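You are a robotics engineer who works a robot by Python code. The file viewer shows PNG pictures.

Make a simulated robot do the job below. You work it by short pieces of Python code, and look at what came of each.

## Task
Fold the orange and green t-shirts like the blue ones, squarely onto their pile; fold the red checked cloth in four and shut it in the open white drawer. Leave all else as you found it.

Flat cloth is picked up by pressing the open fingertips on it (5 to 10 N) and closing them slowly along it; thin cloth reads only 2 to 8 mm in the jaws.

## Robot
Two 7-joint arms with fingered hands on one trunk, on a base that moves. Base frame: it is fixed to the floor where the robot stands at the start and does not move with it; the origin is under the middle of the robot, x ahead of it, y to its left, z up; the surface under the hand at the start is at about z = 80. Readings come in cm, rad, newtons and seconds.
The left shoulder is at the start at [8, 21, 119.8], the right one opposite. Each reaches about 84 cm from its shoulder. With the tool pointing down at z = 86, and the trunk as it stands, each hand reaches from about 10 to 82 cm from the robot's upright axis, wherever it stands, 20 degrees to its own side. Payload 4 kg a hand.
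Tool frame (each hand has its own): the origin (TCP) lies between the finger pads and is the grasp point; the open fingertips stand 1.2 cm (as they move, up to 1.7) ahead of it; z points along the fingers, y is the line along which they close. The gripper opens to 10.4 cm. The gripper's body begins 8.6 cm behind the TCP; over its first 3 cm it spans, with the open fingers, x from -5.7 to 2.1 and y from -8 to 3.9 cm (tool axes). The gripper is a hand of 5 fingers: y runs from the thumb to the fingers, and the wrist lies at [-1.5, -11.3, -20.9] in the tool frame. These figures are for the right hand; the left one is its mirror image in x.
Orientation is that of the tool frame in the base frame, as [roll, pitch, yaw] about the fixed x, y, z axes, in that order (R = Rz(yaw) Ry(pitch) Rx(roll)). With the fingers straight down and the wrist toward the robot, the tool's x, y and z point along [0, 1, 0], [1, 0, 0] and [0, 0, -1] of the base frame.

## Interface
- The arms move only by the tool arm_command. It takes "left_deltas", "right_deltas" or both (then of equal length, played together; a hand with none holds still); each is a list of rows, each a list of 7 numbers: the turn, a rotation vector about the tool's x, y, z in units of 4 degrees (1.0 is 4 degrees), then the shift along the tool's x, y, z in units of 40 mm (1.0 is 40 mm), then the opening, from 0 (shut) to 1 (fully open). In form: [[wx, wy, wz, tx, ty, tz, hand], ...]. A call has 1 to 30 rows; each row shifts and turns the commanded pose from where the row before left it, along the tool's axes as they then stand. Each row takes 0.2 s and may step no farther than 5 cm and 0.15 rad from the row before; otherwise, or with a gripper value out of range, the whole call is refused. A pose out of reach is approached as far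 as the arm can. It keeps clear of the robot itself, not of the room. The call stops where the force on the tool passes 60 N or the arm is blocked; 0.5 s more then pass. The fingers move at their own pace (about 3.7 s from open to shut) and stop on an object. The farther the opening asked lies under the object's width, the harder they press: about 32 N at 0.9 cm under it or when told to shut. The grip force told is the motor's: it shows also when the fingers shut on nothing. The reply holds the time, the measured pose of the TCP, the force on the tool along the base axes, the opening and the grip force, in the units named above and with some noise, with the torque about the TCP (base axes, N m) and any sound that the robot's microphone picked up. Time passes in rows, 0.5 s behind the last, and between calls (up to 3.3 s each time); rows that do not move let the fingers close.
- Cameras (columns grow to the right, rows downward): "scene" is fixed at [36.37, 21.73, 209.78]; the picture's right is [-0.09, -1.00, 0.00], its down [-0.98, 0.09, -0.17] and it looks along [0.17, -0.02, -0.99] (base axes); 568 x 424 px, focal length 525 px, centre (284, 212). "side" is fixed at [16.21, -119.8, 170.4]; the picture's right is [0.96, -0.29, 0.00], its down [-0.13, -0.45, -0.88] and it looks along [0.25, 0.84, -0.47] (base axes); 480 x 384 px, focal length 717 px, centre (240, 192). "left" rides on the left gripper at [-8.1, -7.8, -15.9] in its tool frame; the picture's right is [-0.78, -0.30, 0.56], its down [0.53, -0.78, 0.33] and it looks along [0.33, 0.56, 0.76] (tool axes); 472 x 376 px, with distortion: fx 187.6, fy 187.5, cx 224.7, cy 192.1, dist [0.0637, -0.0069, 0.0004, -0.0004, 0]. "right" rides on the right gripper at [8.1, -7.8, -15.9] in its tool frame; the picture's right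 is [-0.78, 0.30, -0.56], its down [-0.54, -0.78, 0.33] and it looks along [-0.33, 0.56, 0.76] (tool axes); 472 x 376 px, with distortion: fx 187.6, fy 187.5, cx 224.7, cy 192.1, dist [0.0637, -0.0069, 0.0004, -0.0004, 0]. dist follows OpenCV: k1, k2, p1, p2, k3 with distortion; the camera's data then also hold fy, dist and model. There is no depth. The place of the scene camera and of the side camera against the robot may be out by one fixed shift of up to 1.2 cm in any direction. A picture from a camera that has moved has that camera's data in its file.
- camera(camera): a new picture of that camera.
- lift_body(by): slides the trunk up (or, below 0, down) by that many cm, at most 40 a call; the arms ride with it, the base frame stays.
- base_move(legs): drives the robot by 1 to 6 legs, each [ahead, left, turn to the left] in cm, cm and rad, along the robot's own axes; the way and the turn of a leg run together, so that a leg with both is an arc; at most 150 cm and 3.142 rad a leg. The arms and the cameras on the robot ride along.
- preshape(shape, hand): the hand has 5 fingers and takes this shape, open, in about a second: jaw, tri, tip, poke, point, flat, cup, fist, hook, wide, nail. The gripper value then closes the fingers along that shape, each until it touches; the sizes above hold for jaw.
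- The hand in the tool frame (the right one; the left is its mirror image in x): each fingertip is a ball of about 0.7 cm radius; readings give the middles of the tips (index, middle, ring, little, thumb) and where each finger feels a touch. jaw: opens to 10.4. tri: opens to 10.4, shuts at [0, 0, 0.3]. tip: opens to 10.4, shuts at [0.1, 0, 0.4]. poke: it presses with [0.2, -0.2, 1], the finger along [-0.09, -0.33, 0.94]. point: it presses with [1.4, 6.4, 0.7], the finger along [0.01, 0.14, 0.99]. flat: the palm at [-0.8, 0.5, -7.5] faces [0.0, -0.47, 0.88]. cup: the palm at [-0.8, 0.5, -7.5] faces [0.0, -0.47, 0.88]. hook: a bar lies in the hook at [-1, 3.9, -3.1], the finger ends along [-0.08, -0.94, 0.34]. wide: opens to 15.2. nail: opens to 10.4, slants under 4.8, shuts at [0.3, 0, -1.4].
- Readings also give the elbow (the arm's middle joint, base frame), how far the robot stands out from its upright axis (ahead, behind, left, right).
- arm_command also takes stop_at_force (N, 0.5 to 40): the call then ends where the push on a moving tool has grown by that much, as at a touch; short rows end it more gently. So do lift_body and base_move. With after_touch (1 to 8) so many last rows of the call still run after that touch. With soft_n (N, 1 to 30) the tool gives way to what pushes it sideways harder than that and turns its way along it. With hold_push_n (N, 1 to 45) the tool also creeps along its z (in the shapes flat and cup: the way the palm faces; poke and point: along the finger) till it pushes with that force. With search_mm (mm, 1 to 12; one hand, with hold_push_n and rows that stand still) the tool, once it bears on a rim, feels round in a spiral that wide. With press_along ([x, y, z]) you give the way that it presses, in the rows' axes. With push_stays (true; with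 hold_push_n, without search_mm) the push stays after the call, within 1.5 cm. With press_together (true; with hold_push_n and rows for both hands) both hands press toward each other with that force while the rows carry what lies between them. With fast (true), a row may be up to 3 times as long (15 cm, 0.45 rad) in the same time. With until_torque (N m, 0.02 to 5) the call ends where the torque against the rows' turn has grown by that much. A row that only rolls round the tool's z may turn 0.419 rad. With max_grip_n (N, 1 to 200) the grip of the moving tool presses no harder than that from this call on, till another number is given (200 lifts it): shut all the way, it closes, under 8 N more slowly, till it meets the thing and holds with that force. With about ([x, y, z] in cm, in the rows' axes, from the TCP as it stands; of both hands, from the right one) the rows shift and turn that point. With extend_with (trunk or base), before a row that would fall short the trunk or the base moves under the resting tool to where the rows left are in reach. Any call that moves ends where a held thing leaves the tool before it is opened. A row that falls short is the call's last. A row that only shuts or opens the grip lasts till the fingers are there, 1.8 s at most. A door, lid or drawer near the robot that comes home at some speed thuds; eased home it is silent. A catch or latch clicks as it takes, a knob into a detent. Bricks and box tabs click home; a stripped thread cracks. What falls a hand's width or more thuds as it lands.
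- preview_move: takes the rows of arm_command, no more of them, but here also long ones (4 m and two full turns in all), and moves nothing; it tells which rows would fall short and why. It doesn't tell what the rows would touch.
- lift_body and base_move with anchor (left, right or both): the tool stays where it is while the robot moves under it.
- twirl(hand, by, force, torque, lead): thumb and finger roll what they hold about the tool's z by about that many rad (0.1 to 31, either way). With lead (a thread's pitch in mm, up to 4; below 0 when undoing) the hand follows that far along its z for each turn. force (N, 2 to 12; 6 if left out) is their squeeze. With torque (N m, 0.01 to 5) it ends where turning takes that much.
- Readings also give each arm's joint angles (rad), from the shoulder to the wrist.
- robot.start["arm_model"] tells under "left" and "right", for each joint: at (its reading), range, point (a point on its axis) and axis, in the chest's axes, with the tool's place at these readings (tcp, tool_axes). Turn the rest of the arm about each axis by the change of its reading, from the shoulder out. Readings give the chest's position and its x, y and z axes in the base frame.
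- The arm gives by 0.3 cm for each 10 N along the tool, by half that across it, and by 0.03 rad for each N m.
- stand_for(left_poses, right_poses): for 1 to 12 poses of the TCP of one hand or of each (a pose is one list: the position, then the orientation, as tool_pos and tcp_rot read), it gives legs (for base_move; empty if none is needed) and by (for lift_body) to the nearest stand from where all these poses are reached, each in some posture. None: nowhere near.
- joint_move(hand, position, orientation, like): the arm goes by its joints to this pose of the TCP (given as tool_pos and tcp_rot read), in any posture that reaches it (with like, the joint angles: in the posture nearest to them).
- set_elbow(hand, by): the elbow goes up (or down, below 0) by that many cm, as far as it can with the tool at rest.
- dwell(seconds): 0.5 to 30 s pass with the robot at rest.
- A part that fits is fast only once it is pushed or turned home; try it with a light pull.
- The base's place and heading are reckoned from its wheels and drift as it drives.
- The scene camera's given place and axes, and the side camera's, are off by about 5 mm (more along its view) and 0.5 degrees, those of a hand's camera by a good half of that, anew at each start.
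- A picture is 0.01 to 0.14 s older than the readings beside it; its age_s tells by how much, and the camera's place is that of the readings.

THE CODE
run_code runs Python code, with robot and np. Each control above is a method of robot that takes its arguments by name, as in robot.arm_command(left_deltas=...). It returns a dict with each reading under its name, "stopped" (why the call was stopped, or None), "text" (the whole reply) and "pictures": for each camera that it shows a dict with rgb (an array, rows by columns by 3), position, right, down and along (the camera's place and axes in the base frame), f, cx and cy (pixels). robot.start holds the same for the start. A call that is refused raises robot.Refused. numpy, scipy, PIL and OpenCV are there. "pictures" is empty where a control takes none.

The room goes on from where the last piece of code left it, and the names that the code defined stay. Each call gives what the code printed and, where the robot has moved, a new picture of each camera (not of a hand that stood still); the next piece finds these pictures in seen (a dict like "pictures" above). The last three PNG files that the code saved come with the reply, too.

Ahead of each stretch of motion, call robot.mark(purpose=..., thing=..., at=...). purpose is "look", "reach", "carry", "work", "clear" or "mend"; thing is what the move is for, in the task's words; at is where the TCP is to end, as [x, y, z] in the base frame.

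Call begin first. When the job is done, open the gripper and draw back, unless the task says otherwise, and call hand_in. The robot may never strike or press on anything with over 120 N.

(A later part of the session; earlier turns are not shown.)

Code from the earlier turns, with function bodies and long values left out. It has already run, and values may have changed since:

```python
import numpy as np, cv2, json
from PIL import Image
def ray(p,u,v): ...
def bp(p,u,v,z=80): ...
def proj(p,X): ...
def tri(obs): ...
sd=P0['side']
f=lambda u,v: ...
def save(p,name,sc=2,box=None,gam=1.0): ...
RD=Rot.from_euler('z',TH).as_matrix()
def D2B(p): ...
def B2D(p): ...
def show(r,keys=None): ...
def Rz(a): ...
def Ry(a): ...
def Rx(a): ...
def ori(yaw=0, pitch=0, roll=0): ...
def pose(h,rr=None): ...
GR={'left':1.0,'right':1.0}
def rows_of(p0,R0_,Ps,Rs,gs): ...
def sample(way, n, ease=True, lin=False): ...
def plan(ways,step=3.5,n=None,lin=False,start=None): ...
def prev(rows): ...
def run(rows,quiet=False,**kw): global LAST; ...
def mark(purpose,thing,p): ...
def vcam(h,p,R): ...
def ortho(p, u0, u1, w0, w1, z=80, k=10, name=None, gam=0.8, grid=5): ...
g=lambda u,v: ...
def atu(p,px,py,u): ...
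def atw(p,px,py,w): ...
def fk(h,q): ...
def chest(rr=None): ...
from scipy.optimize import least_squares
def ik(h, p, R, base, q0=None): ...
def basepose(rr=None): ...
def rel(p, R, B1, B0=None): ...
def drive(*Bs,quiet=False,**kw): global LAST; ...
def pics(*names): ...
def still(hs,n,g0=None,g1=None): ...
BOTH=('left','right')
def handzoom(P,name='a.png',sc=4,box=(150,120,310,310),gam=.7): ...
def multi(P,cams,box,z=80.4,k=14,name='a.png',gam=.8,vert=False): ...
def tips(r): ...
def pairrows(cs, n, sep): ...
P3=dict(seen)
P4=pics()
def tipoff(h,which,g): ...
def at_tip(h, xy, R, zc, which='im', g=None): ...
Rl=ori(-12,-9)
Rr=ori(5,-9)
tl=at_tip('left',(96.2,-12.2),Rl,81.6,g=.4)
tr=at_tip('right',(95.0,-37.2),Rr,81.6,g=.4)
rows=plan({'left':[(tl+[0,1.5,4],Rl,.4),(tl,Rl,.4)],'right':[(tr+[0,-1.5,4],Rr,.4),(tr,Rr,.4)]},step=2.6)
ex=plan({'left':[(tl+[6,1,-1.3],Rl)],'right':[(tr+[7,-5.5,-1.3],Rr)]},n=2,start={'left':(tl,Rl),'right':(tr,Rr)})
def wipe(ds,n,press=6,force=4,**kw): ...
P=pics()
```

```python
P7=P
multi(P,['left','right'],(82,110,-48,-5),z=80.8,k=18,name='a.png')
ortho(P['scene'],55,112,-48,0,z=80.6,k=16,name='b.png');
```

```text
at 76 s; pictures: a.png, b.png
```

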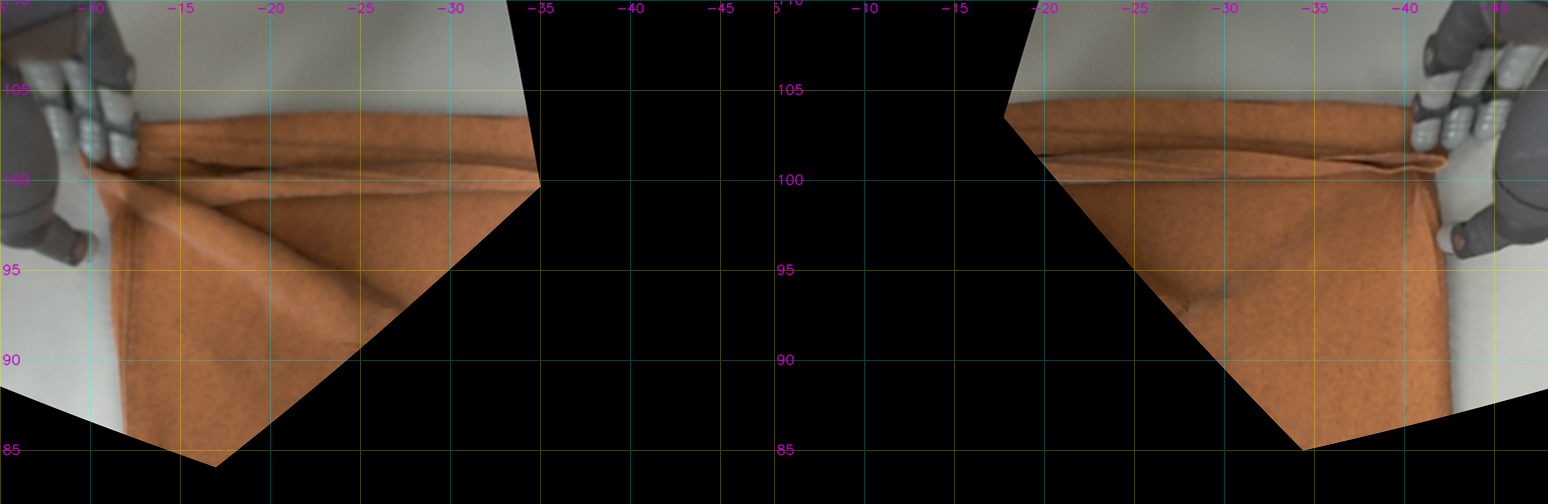

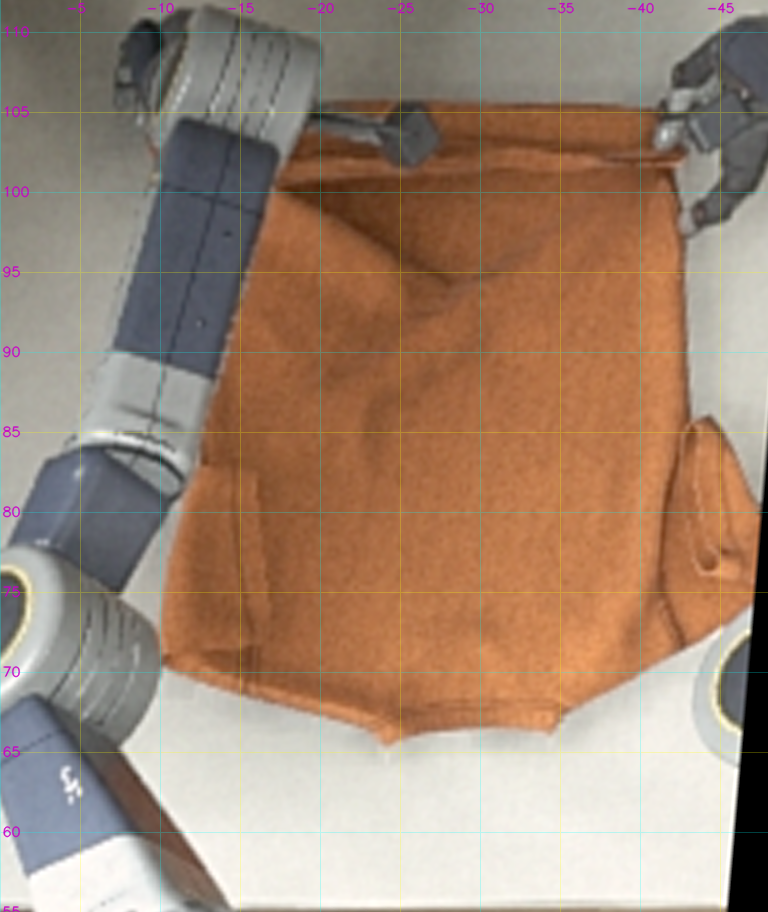

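```python
ways={}
for h,y in(('left',15),('right',-11)):
    p,R=pose(h);F=p+R@tipoff(h,'im',.4)
    Ra=ori(y*.8,-6);Rb=ori(y,1)
    ways[h]=[(F-Ra@tipoff(h,'im',.4)+[0,0,.05],Ra),(F-Rb@tipoff(h,'im',.4)+[0,0,.1],Rb)]
rows=plan(ways,n=6);prev(rows)
mark('mend','orange t-shirt',ways['right'][-1][0])
r=run(rows)
rows={}
for h,dw in(('left',-.7),('right',.6)):
    p,R=pose(h);t=R.T@np.array([0,dw,0.])/4/14
    rows[h]=[[0,0,0,0,0,0,.4]]*4+[[0,0,0,*map(float,t),float(x)] for x in np.linspace(.4,1,15)[1:]]
r=run(rows,hold_push_n=6)
P=pics();handzoom(P,box=(130,120,330,330),sc=3)
```

```text
every row is in reach
left fingertips at the last pose, as now bent (base frame): [[100.6, -21.3, 80.8], [100.3, -19.6, 80.8], [100.1, -18.0, 81.2], [100.0, -16.4, 82.4], [94.9, -21.6, 80.8]]
right fingertips at the last pose, as now bent (base frame): [[97.6, -50.5, 80.9], [97.1, -52.1, 80.9], [96.7, -53.8, 81.3], [96.4, -55.2, 82.6], [91.8, -49.4, 81.0]]
stopped None t 77.2 base [27.62, -25.31, -0.097] chest [27.84, -25.07, 119.83] out [76.0, 27.0, 31.0, 29.0]
left D [ 99.29 -11.75  81.31] rot [3.122, -0.004, 1.735] F [-1.3, -0.5, 2.9] w 4.3 gf 0.0 elb [ 61.24   1.48 101.2 ] q [0.059, 0.944, -0.812, 0.785, 0.134, -1.08, 0.871]
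right D [ 99.02 -40.93  81.44] rot [3.124, 0.003, 1.281] F [-1.0, 1.5, 4.1] w 4.26 gf 0.0 elb [ 57.5  -35.85  98.4 ] q [-0.312, 0.831, 0.555, 0.897, -0.463, -0.977, 0.094]
stopped None t 91.7 base [27.62, -25.31, -0.097] chest [27.81, -25.05, 119.83] out [77.0, 27.0, 31.0, 29.0]
left D [ 99.27 -12.34  81.17] rot [3.126, -0.003, 1.737] F [-1.3, -0.2, 0.8] w 9.28 gf 0.0 elb [ 61.38   1.09 101.3 ] q [0.04, 0.951, -0.808, 0.766, 0.131, -1.079, 0.883]
right D [ 99.12 -40.49  80.99] rot [3.117, 0.007, 1.279] F [-2.0, 0.8, 6.6] w 10.06 gf 0.0 elb [ 57.4  -35.86  98.3 ] q [-0.316, 0.827, 0.548, 0.883, -0.473, -0.958, 0.117]
at 92 s; pictures: scene, right, left, side, a.png
```

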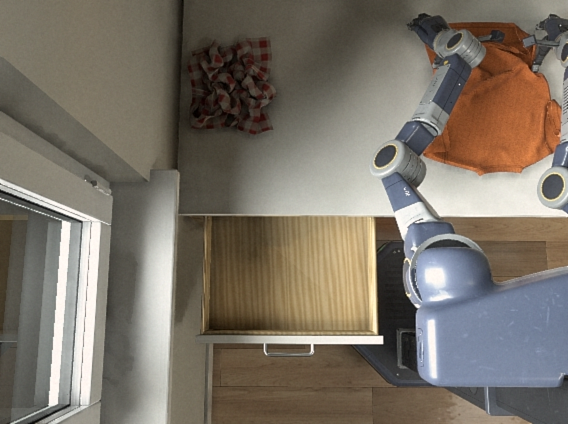

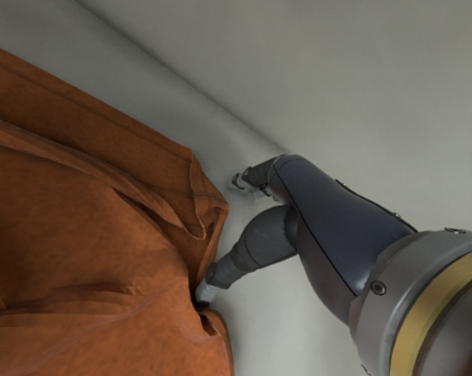

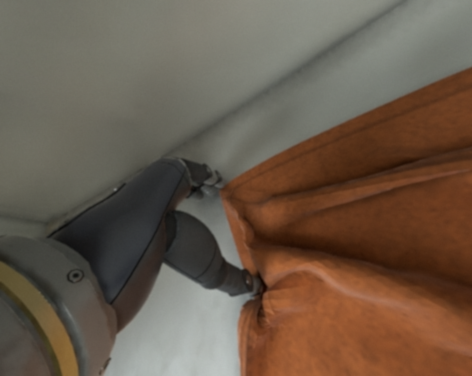

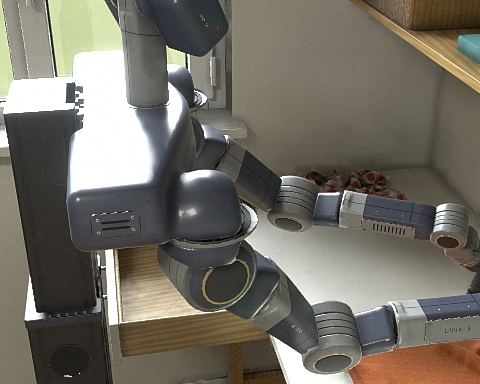

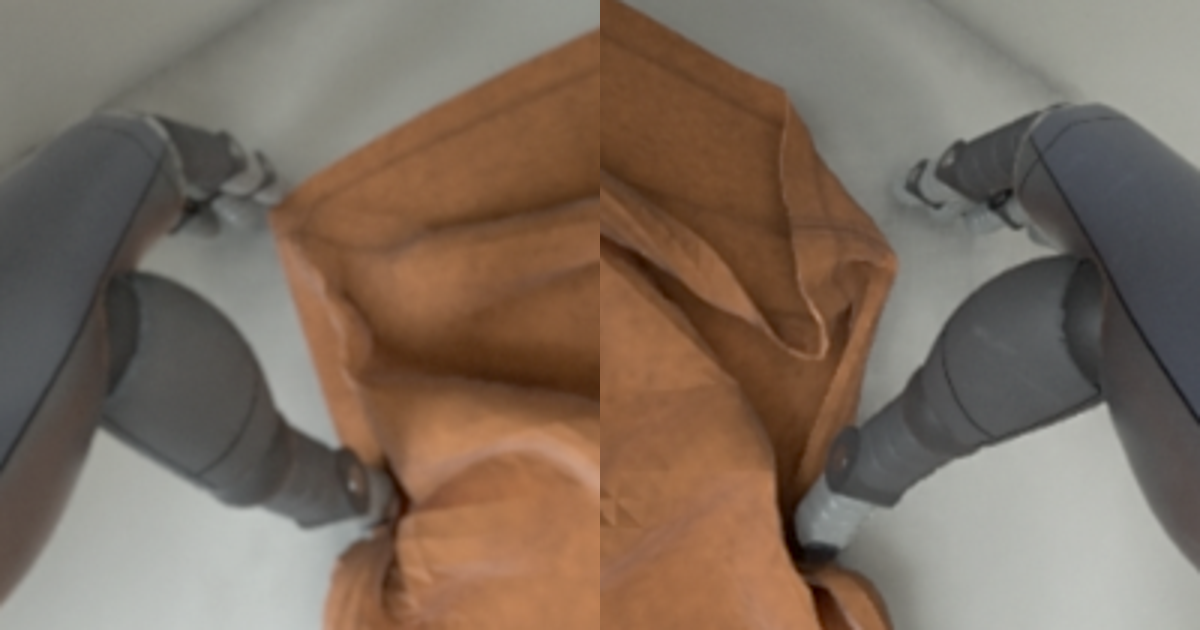

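```python
pl,Rl=pose('left');pr,Rr=pose('right')
mark('clear','orange t-shirt',[88,-46,95])
rows=plan({'left':[(pl+[0,.3,3.5],Rl,1),([88,-3,96],ori(-25,0),.45)],'right':[(pr+[0,-.3,3.5],Rr,1),([88,-49,96],ori(20,0),.45)]},step=3)
r=run(rows)
P=pics();P8=P
multi(P,['left','right'],(66,110,-53,-5),z=80.8,k=15,name='a.png')
ortho(P['scene'],55,112,-48,0,z=80.6,k=16,name='b.png');
```

```text
stopped None t 94.7 base [27.62, -25.31, -0.097] chest [27.88, -25.07, 119.79] out [65.0, 27.0, 41.0, 37.0]
left D [88.   -3.09 96.01] rot [3.136, -0.005, 1.04] F [0.0, 0.0, 0.5] w 5.91 gf 0.0 elb [55.3  12.06 99.3 ] q [0.593, 0.871, -0.733, 1.536, 0.714, -1.497, -0.089]
right D [ 88.07 -48.93  95.79] rot [-3.136, -0.005, 1.827] F [0.0, 1.3, -1.1] w 4.35 gf 0.0 elb [ 58.87 -39.64  98.7 ] q [-0.122, 0.848, 0.599, 1.484, -0.003, -1.742, -0.766]
at 95 s; pictures: scene, right, left, side, a.png, b.png
```

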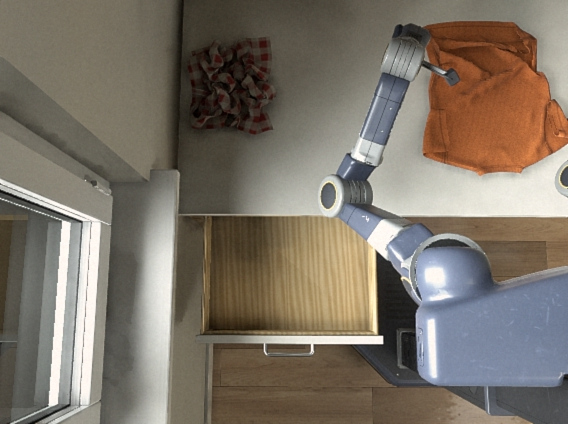

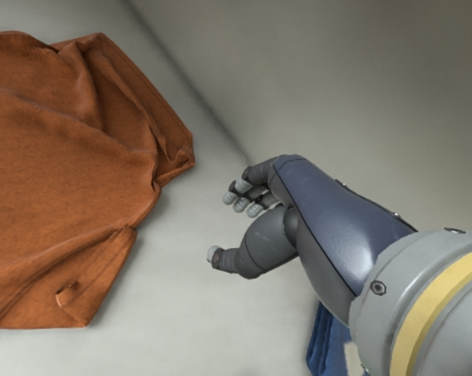

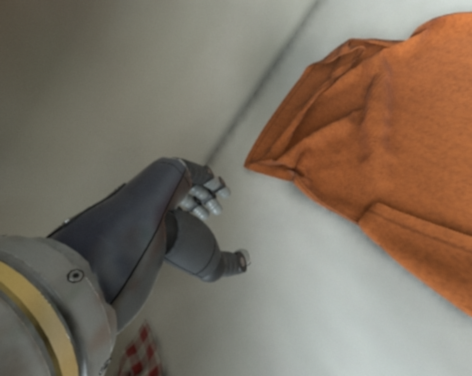

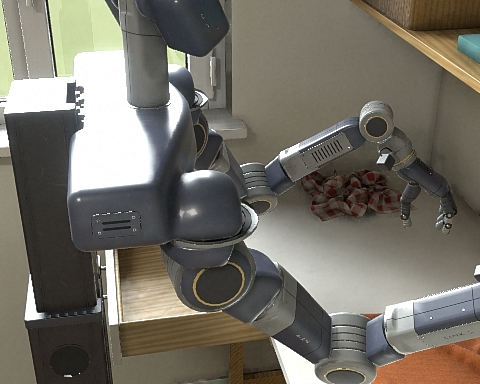

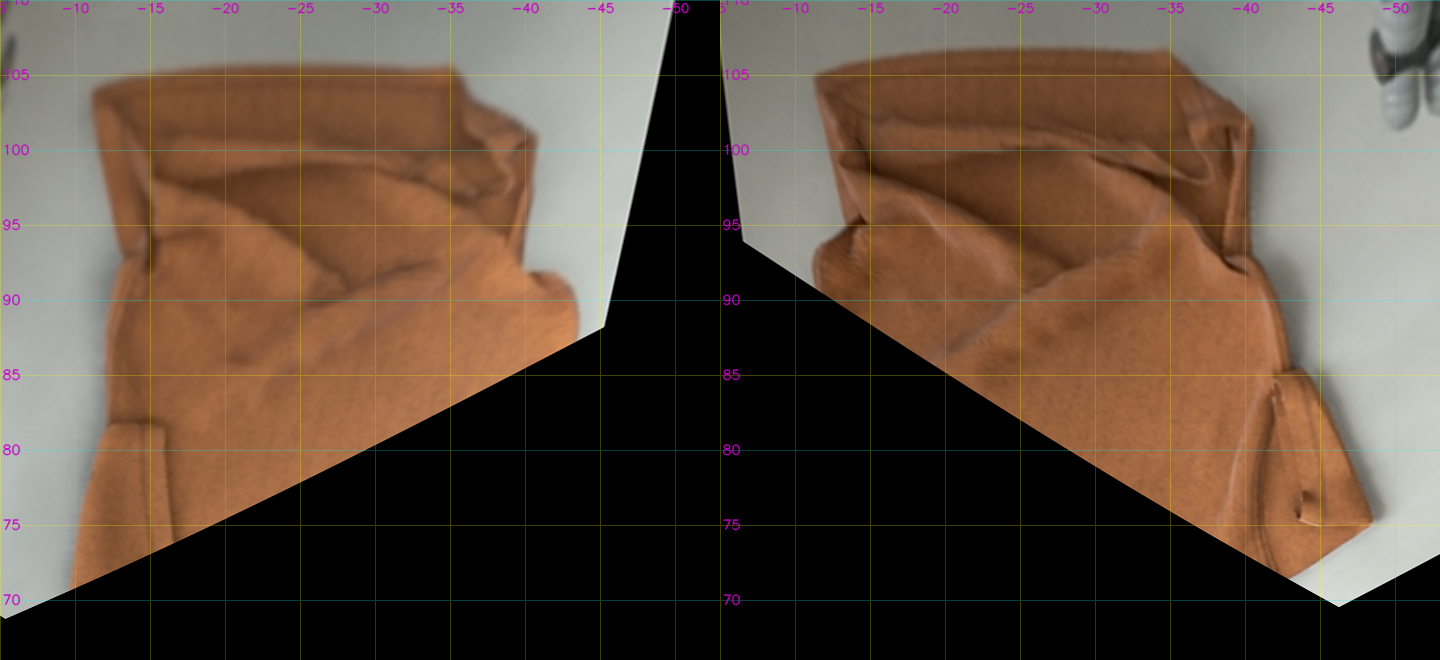

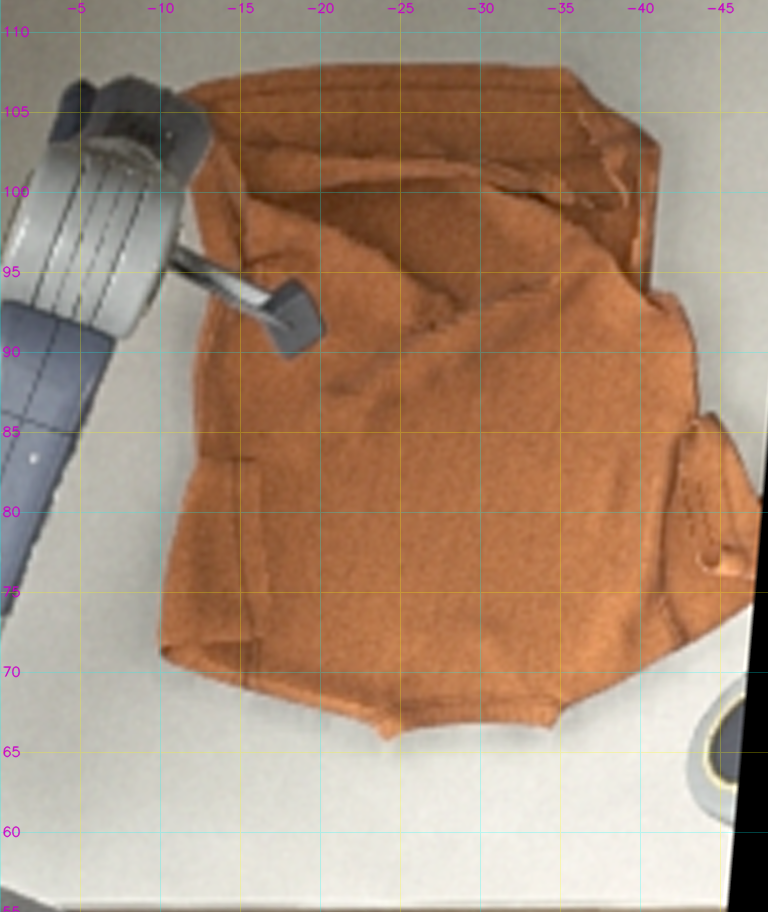

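```python
def overlay(p,segs,name,sc=3,gam=.7):
    a=((np.asarray(p['rgb'])/255.)**gam*255).astype(np.uint8);a=cv2.resize(a,None,fx=sc,fy=sc,interpolation=cv2.INTER_CUBIC)
    for (A,B,c) in segs:
        X=np.linspace(A,B,60)@RD.T;q=proj(p,X);Xc=X-p['position'];ok=(Xc@p['along'])/np.linalg.norm(Xc,axis=1)>.45
        for x,y,_ in q[ok]: cv2.circle(a,(int((x+.5)*sc),int((y+.5)*sc)),1,c,-1)
    Image.fromarray(a).save(name);return a
print('back edge',[atu(P3['left'],*x,117) for x in[(0,270),(87,200)]],[atu(P3['right'],*x,117) for x in[(172,3),(285,130)]])
segs=[([89,50,128],[89,-75,128],(255,0,0)),([117,50,128],[117,-75,128],(0,255,0)),([89,50,130],[89,-75,130],(0,0,255))]
overlay(P3['left'],segs,'a.png',2.5);overlay(P3['right'],segs,'b.png',2.5);overlay(P4['left'],segs,'c.png',2.5);
```

```text
back edge [array([117.  ,  31.98, 129.67]), array([117.  ,   3.37, 129.13])] [array([117.  , -17.6 , 131.04]), array([117. , -58. , 129.1])]
at 95 s; pictures: a.png, b.png, c.png
```

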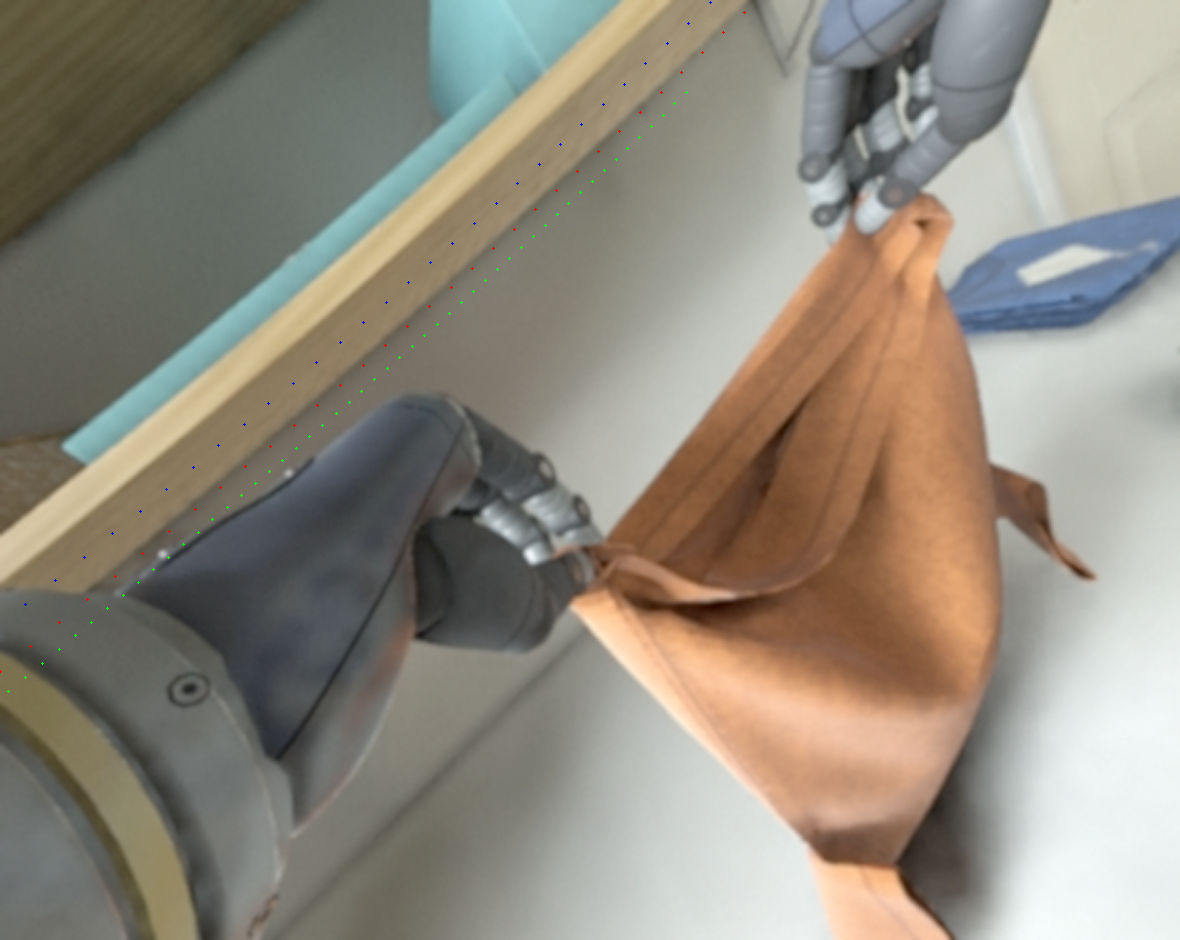

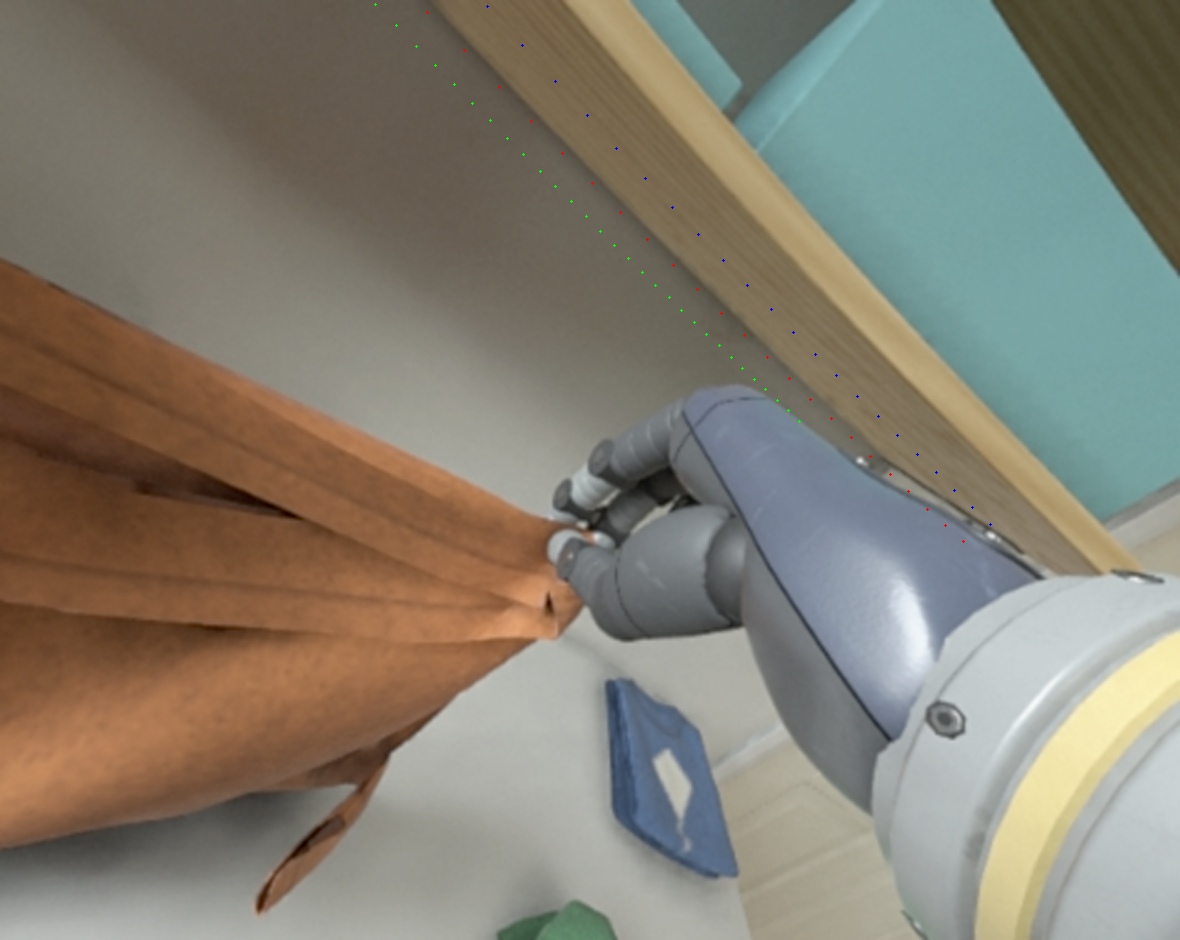

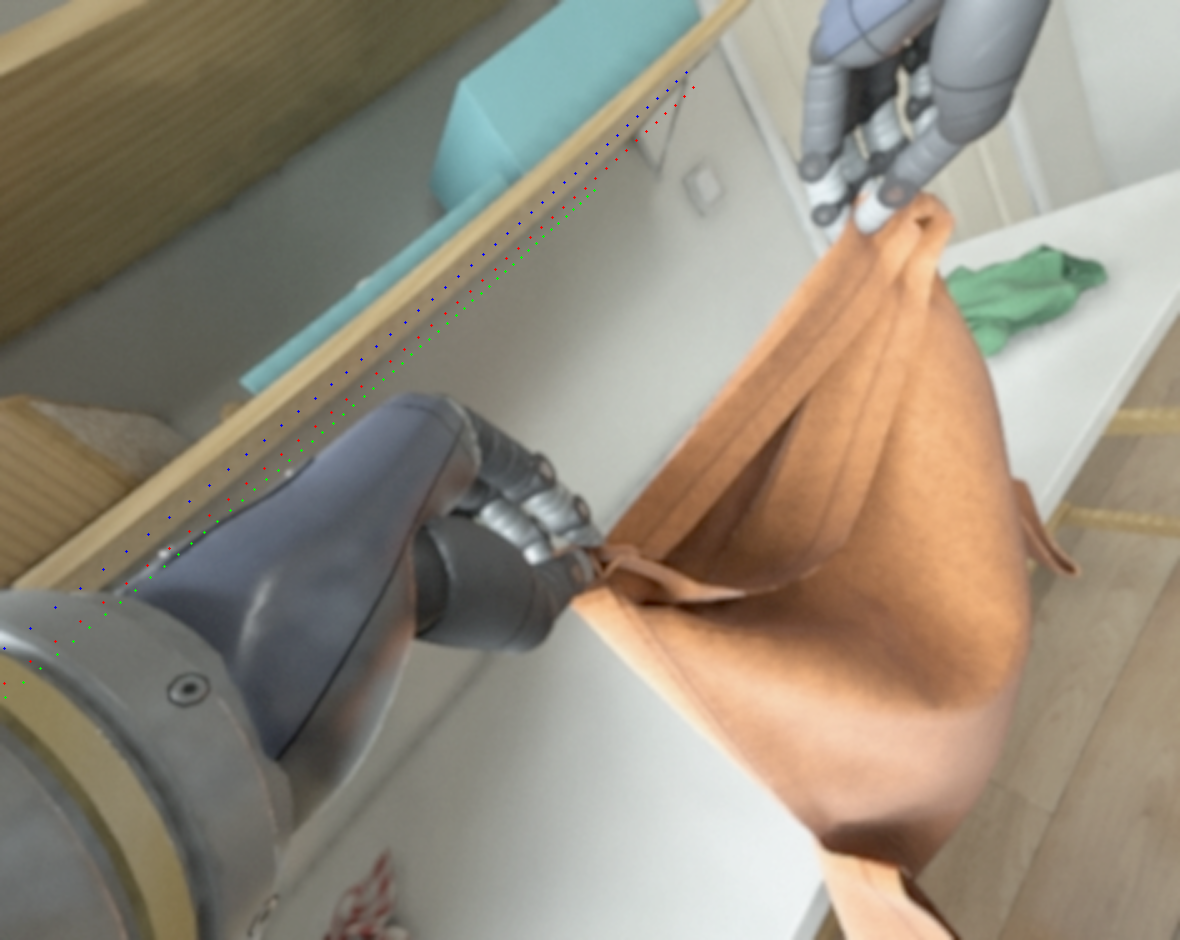

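```python
obs=[(P3['left'],0,562/2.5),(P3['left'],665/2.5,0),(P3['left'],330/2.5,290/2.5),(P3['right'],568/2.5,0),(P3['right'],900/2.5,345/2.5),(P4['left'],60/2.5,580/2.5),(P4['left'],600/2.5,128/2.5),(sd,280+418/6,0),(sd,479,558/6)]
def e(x): return [atu(p,a,b,x[0])[2]-x[1] for p,a,b in obs]
o=least_squares(e,[86,130]);print(o.x,o.fun)
X,er=tri([(P3['left'],785/2.5,72/2.5),(P4['left'],660/2.5,172/2.5)]);print('bracket foot',B2D(X),er)
b=(30,-28,0,119.8)
for p,R in[([78,-42,124],ori(0,70)),([78,-42,124],ori(10,60)),([100,-42,120],ori(0,80)),([104,-42,120],ori(0,80)),([80,-42,100],ori(0,35)),([60,-42,83],ori(0,0)),([68,-42,81.3],ori(10,0))]:
    q,er,pts=ik('right',p,R,b);print(p,round(er,2),q,pts[3],pts[5])
```

```text
[ 84.13 131.44] [ 0.17 -0.39  0.21  0.    0.71 -0.6  -0.25  0.12  0.03]
bracket foot [ 83.75 -57.09 123.22] [array([ 4.3, -3.6]), array([-1.9,  1.7])]
[78, -42, 124] 0.0 [-0.71  0.43  0.42  2.41 -0.33 -0.91 -0.06] [ 45.61 -41.29  91.85] [ 54.45 -43.5  120.5 ]
[78, -42, 124] 0.0 [-0.59  0.73  0.52  2.41  0.03 -1.38 -0.34] [ 52.74 -37.86  96.27] [ 54.82 -47.61 124.64]
[100, -42, 120] 0.0 [-0.42  0.66  0.41  1.52  0.3  -0.1  -0.56] [ 53.   -41.44  95.04] [ 77.42 -43.5  112.46]
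[104, -42, 120] 0.0 [-0.31  0.75  0.29  1.34  0.29 -0.02 -0.5 ] [ 55.86 -42.77  96.64] [ 81.42 -43.5  112.46]
[80, -42, 100] 0.0 [-0.53  0.07  0.28  2.2  -0.29 -1.04  0.21] [ 37.68 -48.53  89.74] [ 58.7  -43.5  110.64]
[60, -42, 83] 0.0 [-0.24 -0.52 -0.16  2.33 -0.31 -1.21  0.37] [ 21.76 -53.26  94.7 ] [ 48.66 -43.5  103.93]
[68, -42, 81.3] 0.0 [-0.33 -0.21  0.12  2.1  -0.   -1.25  0.04] [ 29.91 -51.5   90.88] [ 57.09 -45.45 102.23]
at 95 s; pictures: none, as the robot has not moved
```

```python
print('bracket',atu(P4['left'],660/2.5,172/2.5,117),atu(P3['left'],785/2.5,72/2.5,117))
Rl=ori(-18,2);Rr=ori(28,2)
rows=plan({'left':[([68.2,-18.2,86],Rl,.31)],'right':[([71,-41,86],Rr,.31)]},step=3);prev(rows)
mark('mend','orange t-shirt',[71,-41,82])
r=run(rows)
P=pics();multi(P,['left','right'],(58,82,-50,-8),z=80.5,k=18,name='a.png')
```

```text
bracket [117.   -90.62 121.86] [117.   -88.69 121.27]
every row is in reach
left fingertips at the last pose, as now bent (base frame): [[69.2, -26.7, 85.7], [69.3, -24.8, 85.7], [70.0, -23.4, 86.0], [70.7, -22.1, 87.3], [63.2, -23.4, 85.6]]
right fingertips at the last pose, as now bent (base frame): [[69.4, -45.8, 85.7], [70.0, -47.4, 85.7], [70.7, -49.0, 86.1], [71.4, -50.3, 87.3], [63.9, -48.7, 85.6]]
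stopped None t 97.8 base [27.62, -25.31, -0.097] chest [27.67, -25.12, 119.79] out [48.0, 27.0, 30.0, 31.0]
left D [ 68.09 -18.23  86.12] rot [3.11, -0.004, 1.157] F [-0.2, -1.1, 0.1] w 3.41 gf 0.0 elb [35.25 -0.93 89.8 ] q [0.634, -0.033, -1.164, 2.114, -0.162, -1.431, 0.168]
right D [ 70.94 -40.99  86.02] rot [3.11, -0.002, 1.958] F [1.1, 0.3, 0.8] w 3.23 gf 0.1 elb [ 36.64 -42.48  89.8 ] q [-0.483, 0.028, 0.688, 2.077, 0.396, -1.55, -0.588]
at 98 s; pictures: scene, right, left, side, a.png
```

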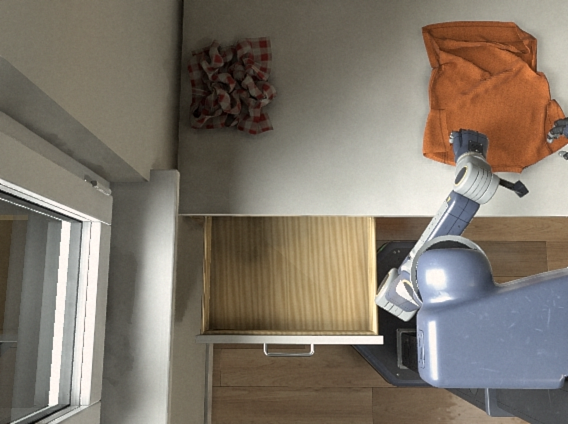

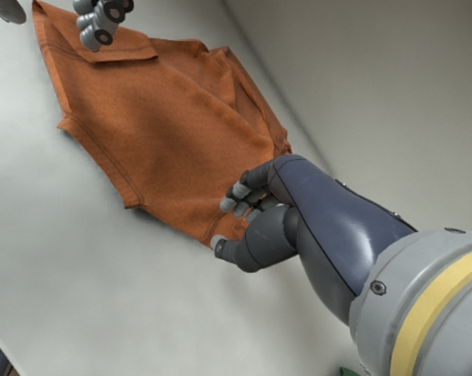

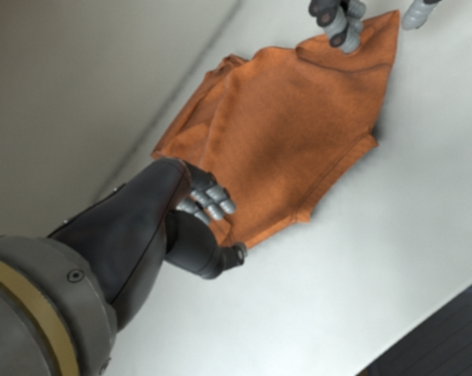

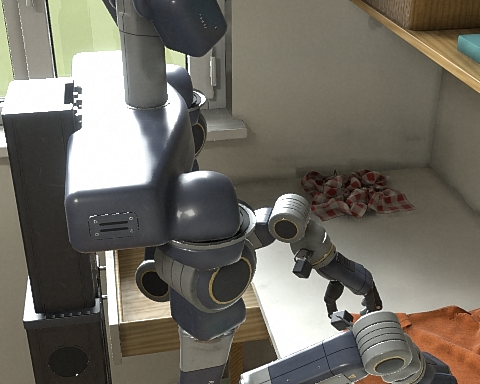

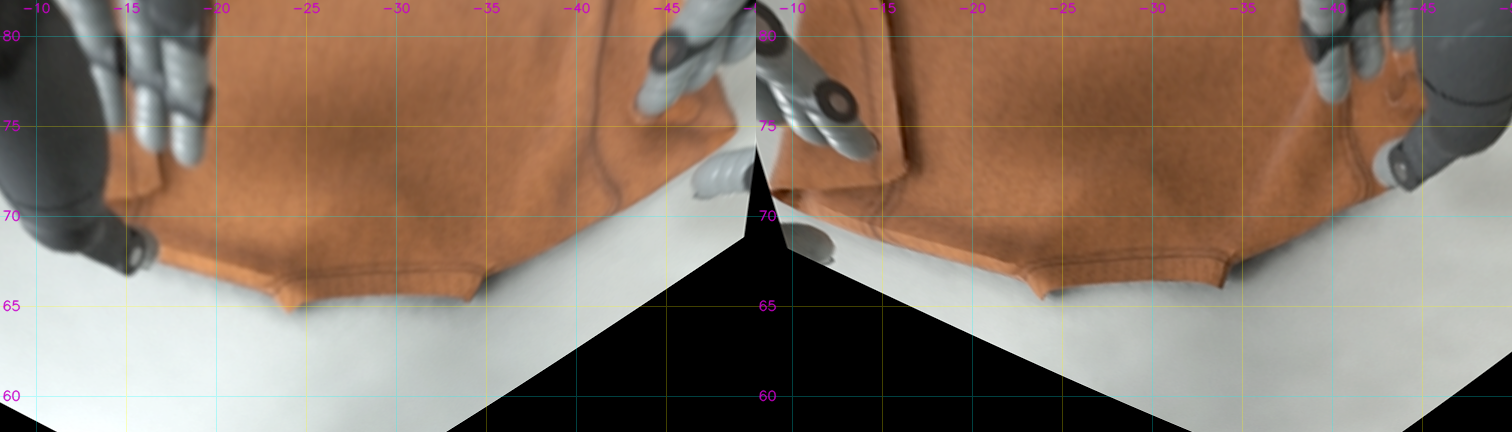

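```python
def pinch(hs,force=8,press=7,nclose=7,**kw):
    rows={}
    for h in hs:
        g0=GR[h];rows[h]=[[0,0,0,0,0,0,g0]]*press+[[0,0,0,0,0,0,float(x)] for x in np.linspace(g0,0,nclose+1)[1:]]
    rr=run(rows,hold_push_n=force,**kw);tips(rr);return rr
rows=plan({'left':[([70.7,-15.2,84.3],Rl),([70.9,-14.8,82.1],Rl)],'right':[([74.2,-42.8,84.3],Rr),([74.5,-43.1,82.1],Rr)]},step=2)
mark('mend','orange t-shirt',[74.5,-43.1,81.3])
r=run(rows,quiet=True)
r=pinch(BOTH)
P=pics('left','right');handzoom(P)
```

```text
stopped stopped in row 14 (right hand): the held thing left the tool; the commanded pose is now the measured one t 104.1 base [27.62, -25.31, -0.097] chest [27.59, -25.06, 119.79] out [50.0, 27.0, 30.0, 33.0]
left D [ 70.98 -15.02  81.42] rot [3.094, 0.009, 1.162] F [-0.3, -1.2, 3.7] w 0.42 gf 32.2 elb [32.6  -3.69 90.3 ] q [0.717, -0.148, -0.988, 1.981, -0.063, -1.206, -0.086]
right D [ 74.67 -42.99  81.3 ] rot [3.093, 0.005, 1.965] F [0.0, -1.0, 7.4] w 0.0 gf 6.9 elb [ 38.08 -41.74  89.8 ] q [-0.424, 0.08, 0.707, 1.852, 0.422, -1.4, -0.75]
['left_fingertips: [[-0.38, 1.3, 0.38], [1.11, 0.37, 0.14], [2.69, 0.54, 0.0], [4.35, 0.64, -1.25], [-0.4, 0.31, -0.1]]', 'right_fingertips: [[0.79, 0.47, 0.54], [-1.28, 0.27, 0.39], [-2.72, 0.12, -0.05], [-4.2, 0.32, -1.23], [-0.11, 1.72, -0.64]]']
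at 104 s; pictures: scene, right, left, side, a.png
```

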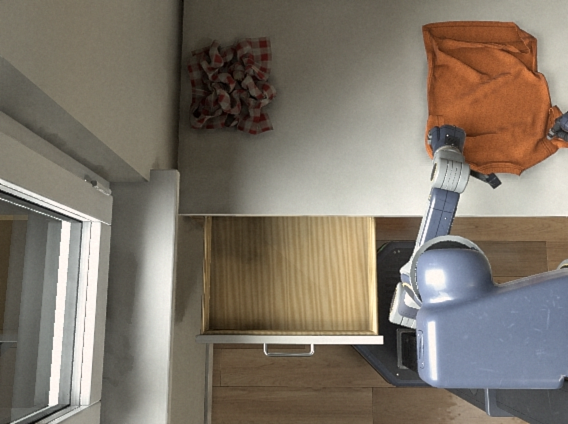

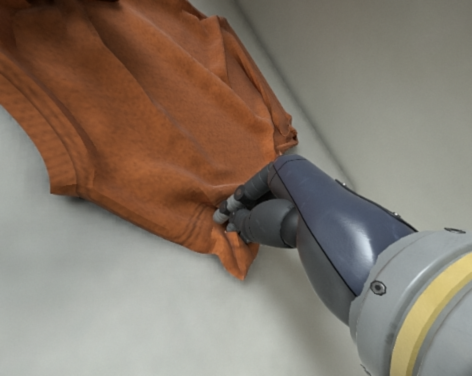

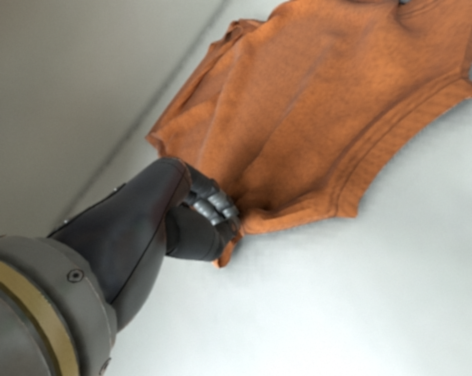

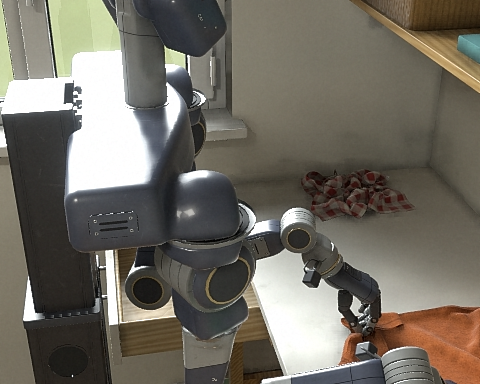

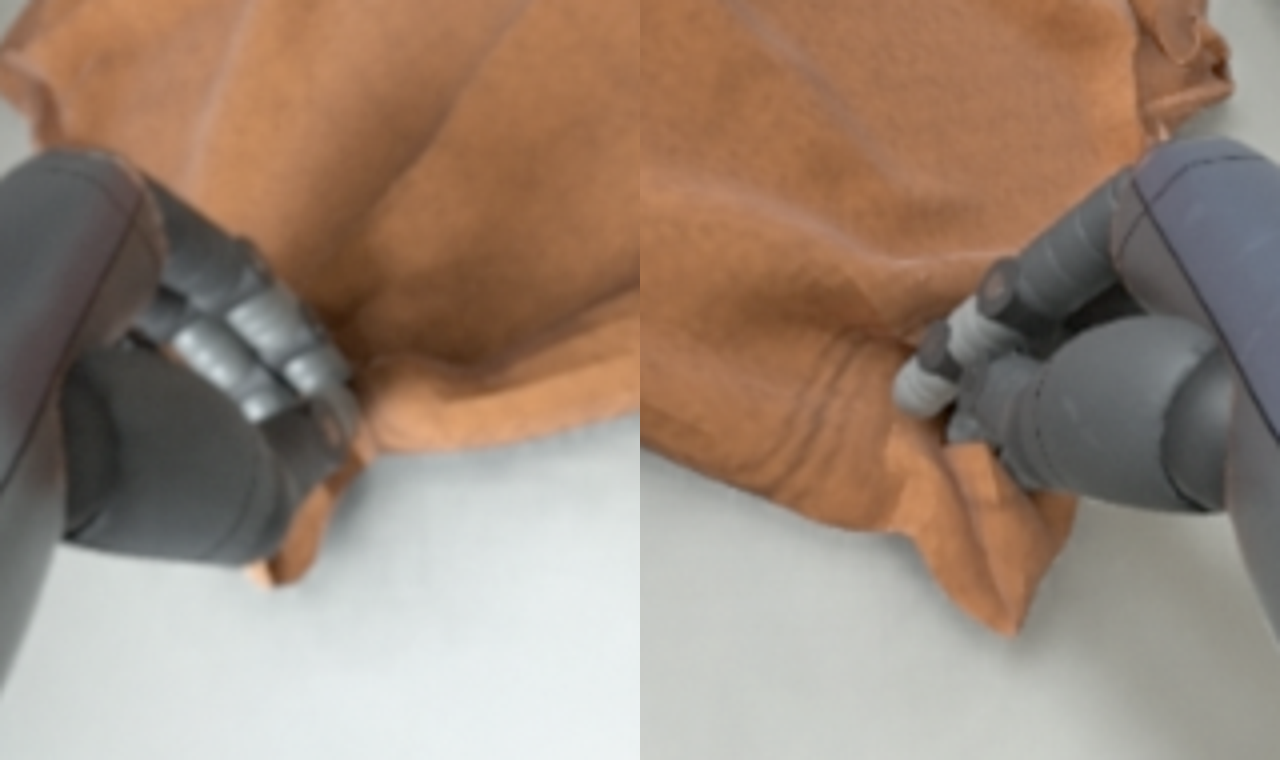

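```python
GR['left']=0;GR['right']=0
mark('mend','orange t-shirt',[73.5,-41.5,82])
pr,Rr=pose('right')
r=run(plan({'right':[(pr+[-.5,.8,4.5],ori(28,0),.1)]},n=3),quiet=True)
r=LAST=robot.preshape(shape='tip',hand='right');GR['right']=1;show(r);tips(r)
P=pics();multi(P,['left','right'],(60,86,-52,-24),z=80.7,k=24,name='a.png')
```

```text
stopped None t 107.8 base [27.62, -25.31, -0.097] chest [27.71, -25.11, 119.79] out [50.0, 27.0, 30.0, 32.0]
left D [ 71.   -14.97  81.45] rot [3.094, 0.009, 1.164] F [-0.7, -1.3, 0.8] w 0.02 gf 31.8 elb [32.51 -3.8  90.3 ] q [0.717, -0.152, -0.984, 1.986, -0.065, -1.208, -0.089]
right D [ 74.23 -42.15  85.37] rot [-3.136, -0.002, 1.967] F [0.5, 0.5, 1.1] w 9.95 gf 0.1 elb [ 41.08 -40.55  90.  ] q [-0.414, 0.19, 0.679, 1.936, 0.316, -1.604, -0.689]
['left_fingertips: [[-0.76, 1.09, 0.44], [1.13, -0.2, -0.18], [2.74, 0.13, -0.02], [4.22, 0.48, -1.19], [-0.02, 1.2, -0.49]]', 'right_fingertips: [[-0.01, 5.49, 0.39], [-0.84, -0.43, -4.62], [-2.43, -0.71, -5.35], [-3.63, -0.98, -5.74], [0.06, -5.91, 0.15]]']
at 108 s; pictures: scene, right, side, a.png
```

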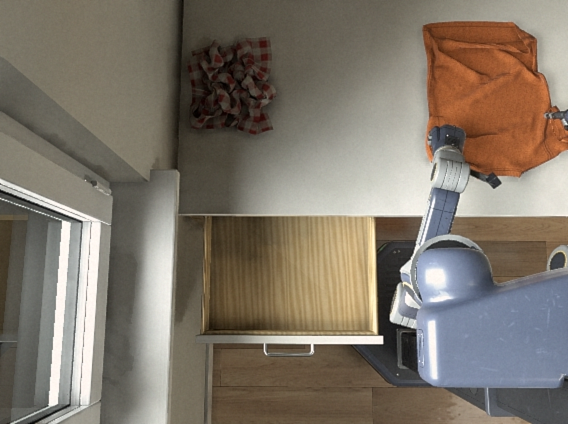

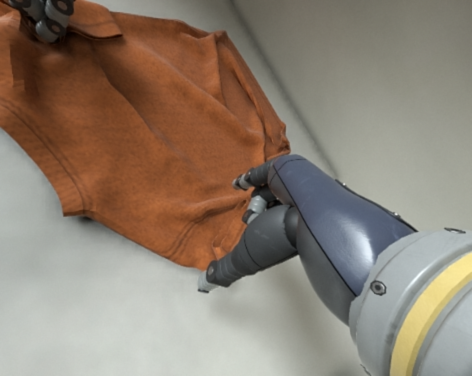

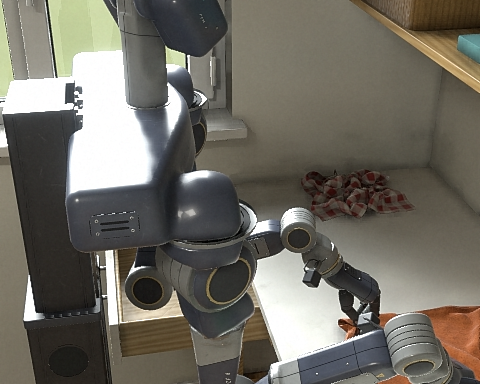

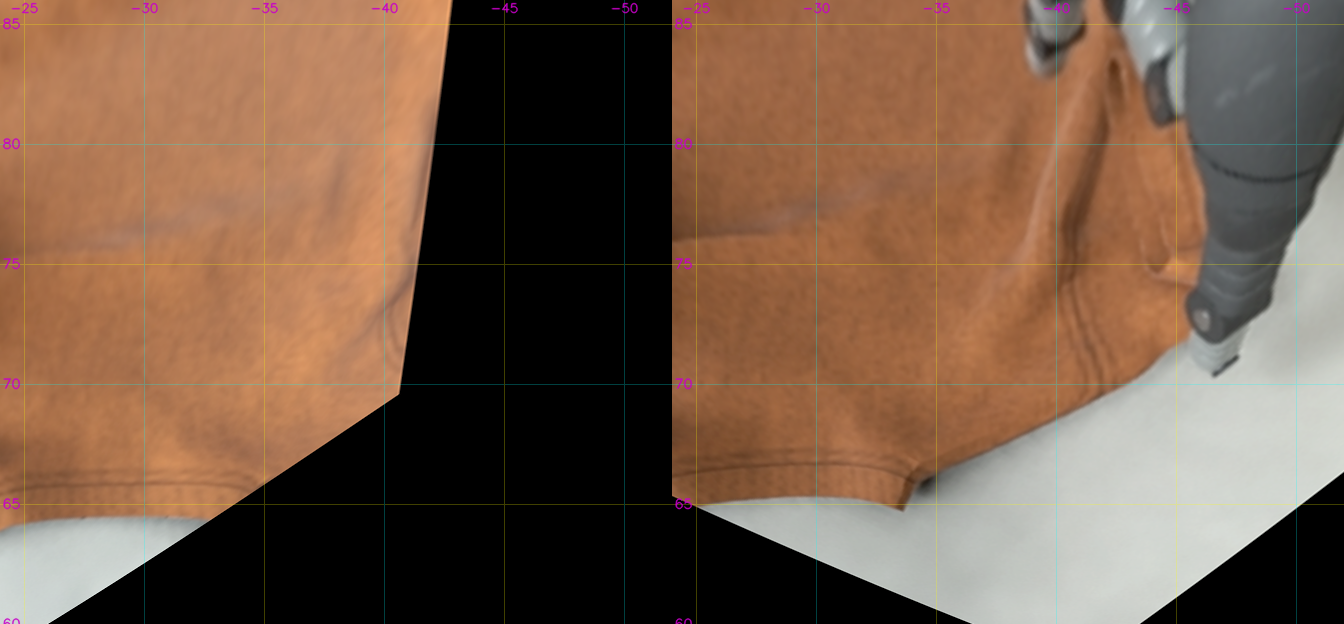

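```python
save(P['left'],'a.png',9,(170,160,300,290),gam=.6)
save(P['side'],'b.png',10,(320,270,420,360),gam=.8)
save(P['right'],'c.png',8,(0,0,130,110),gam=.6)
```

```text
at 108 s; pictures: a.png, b.png, c.png
```

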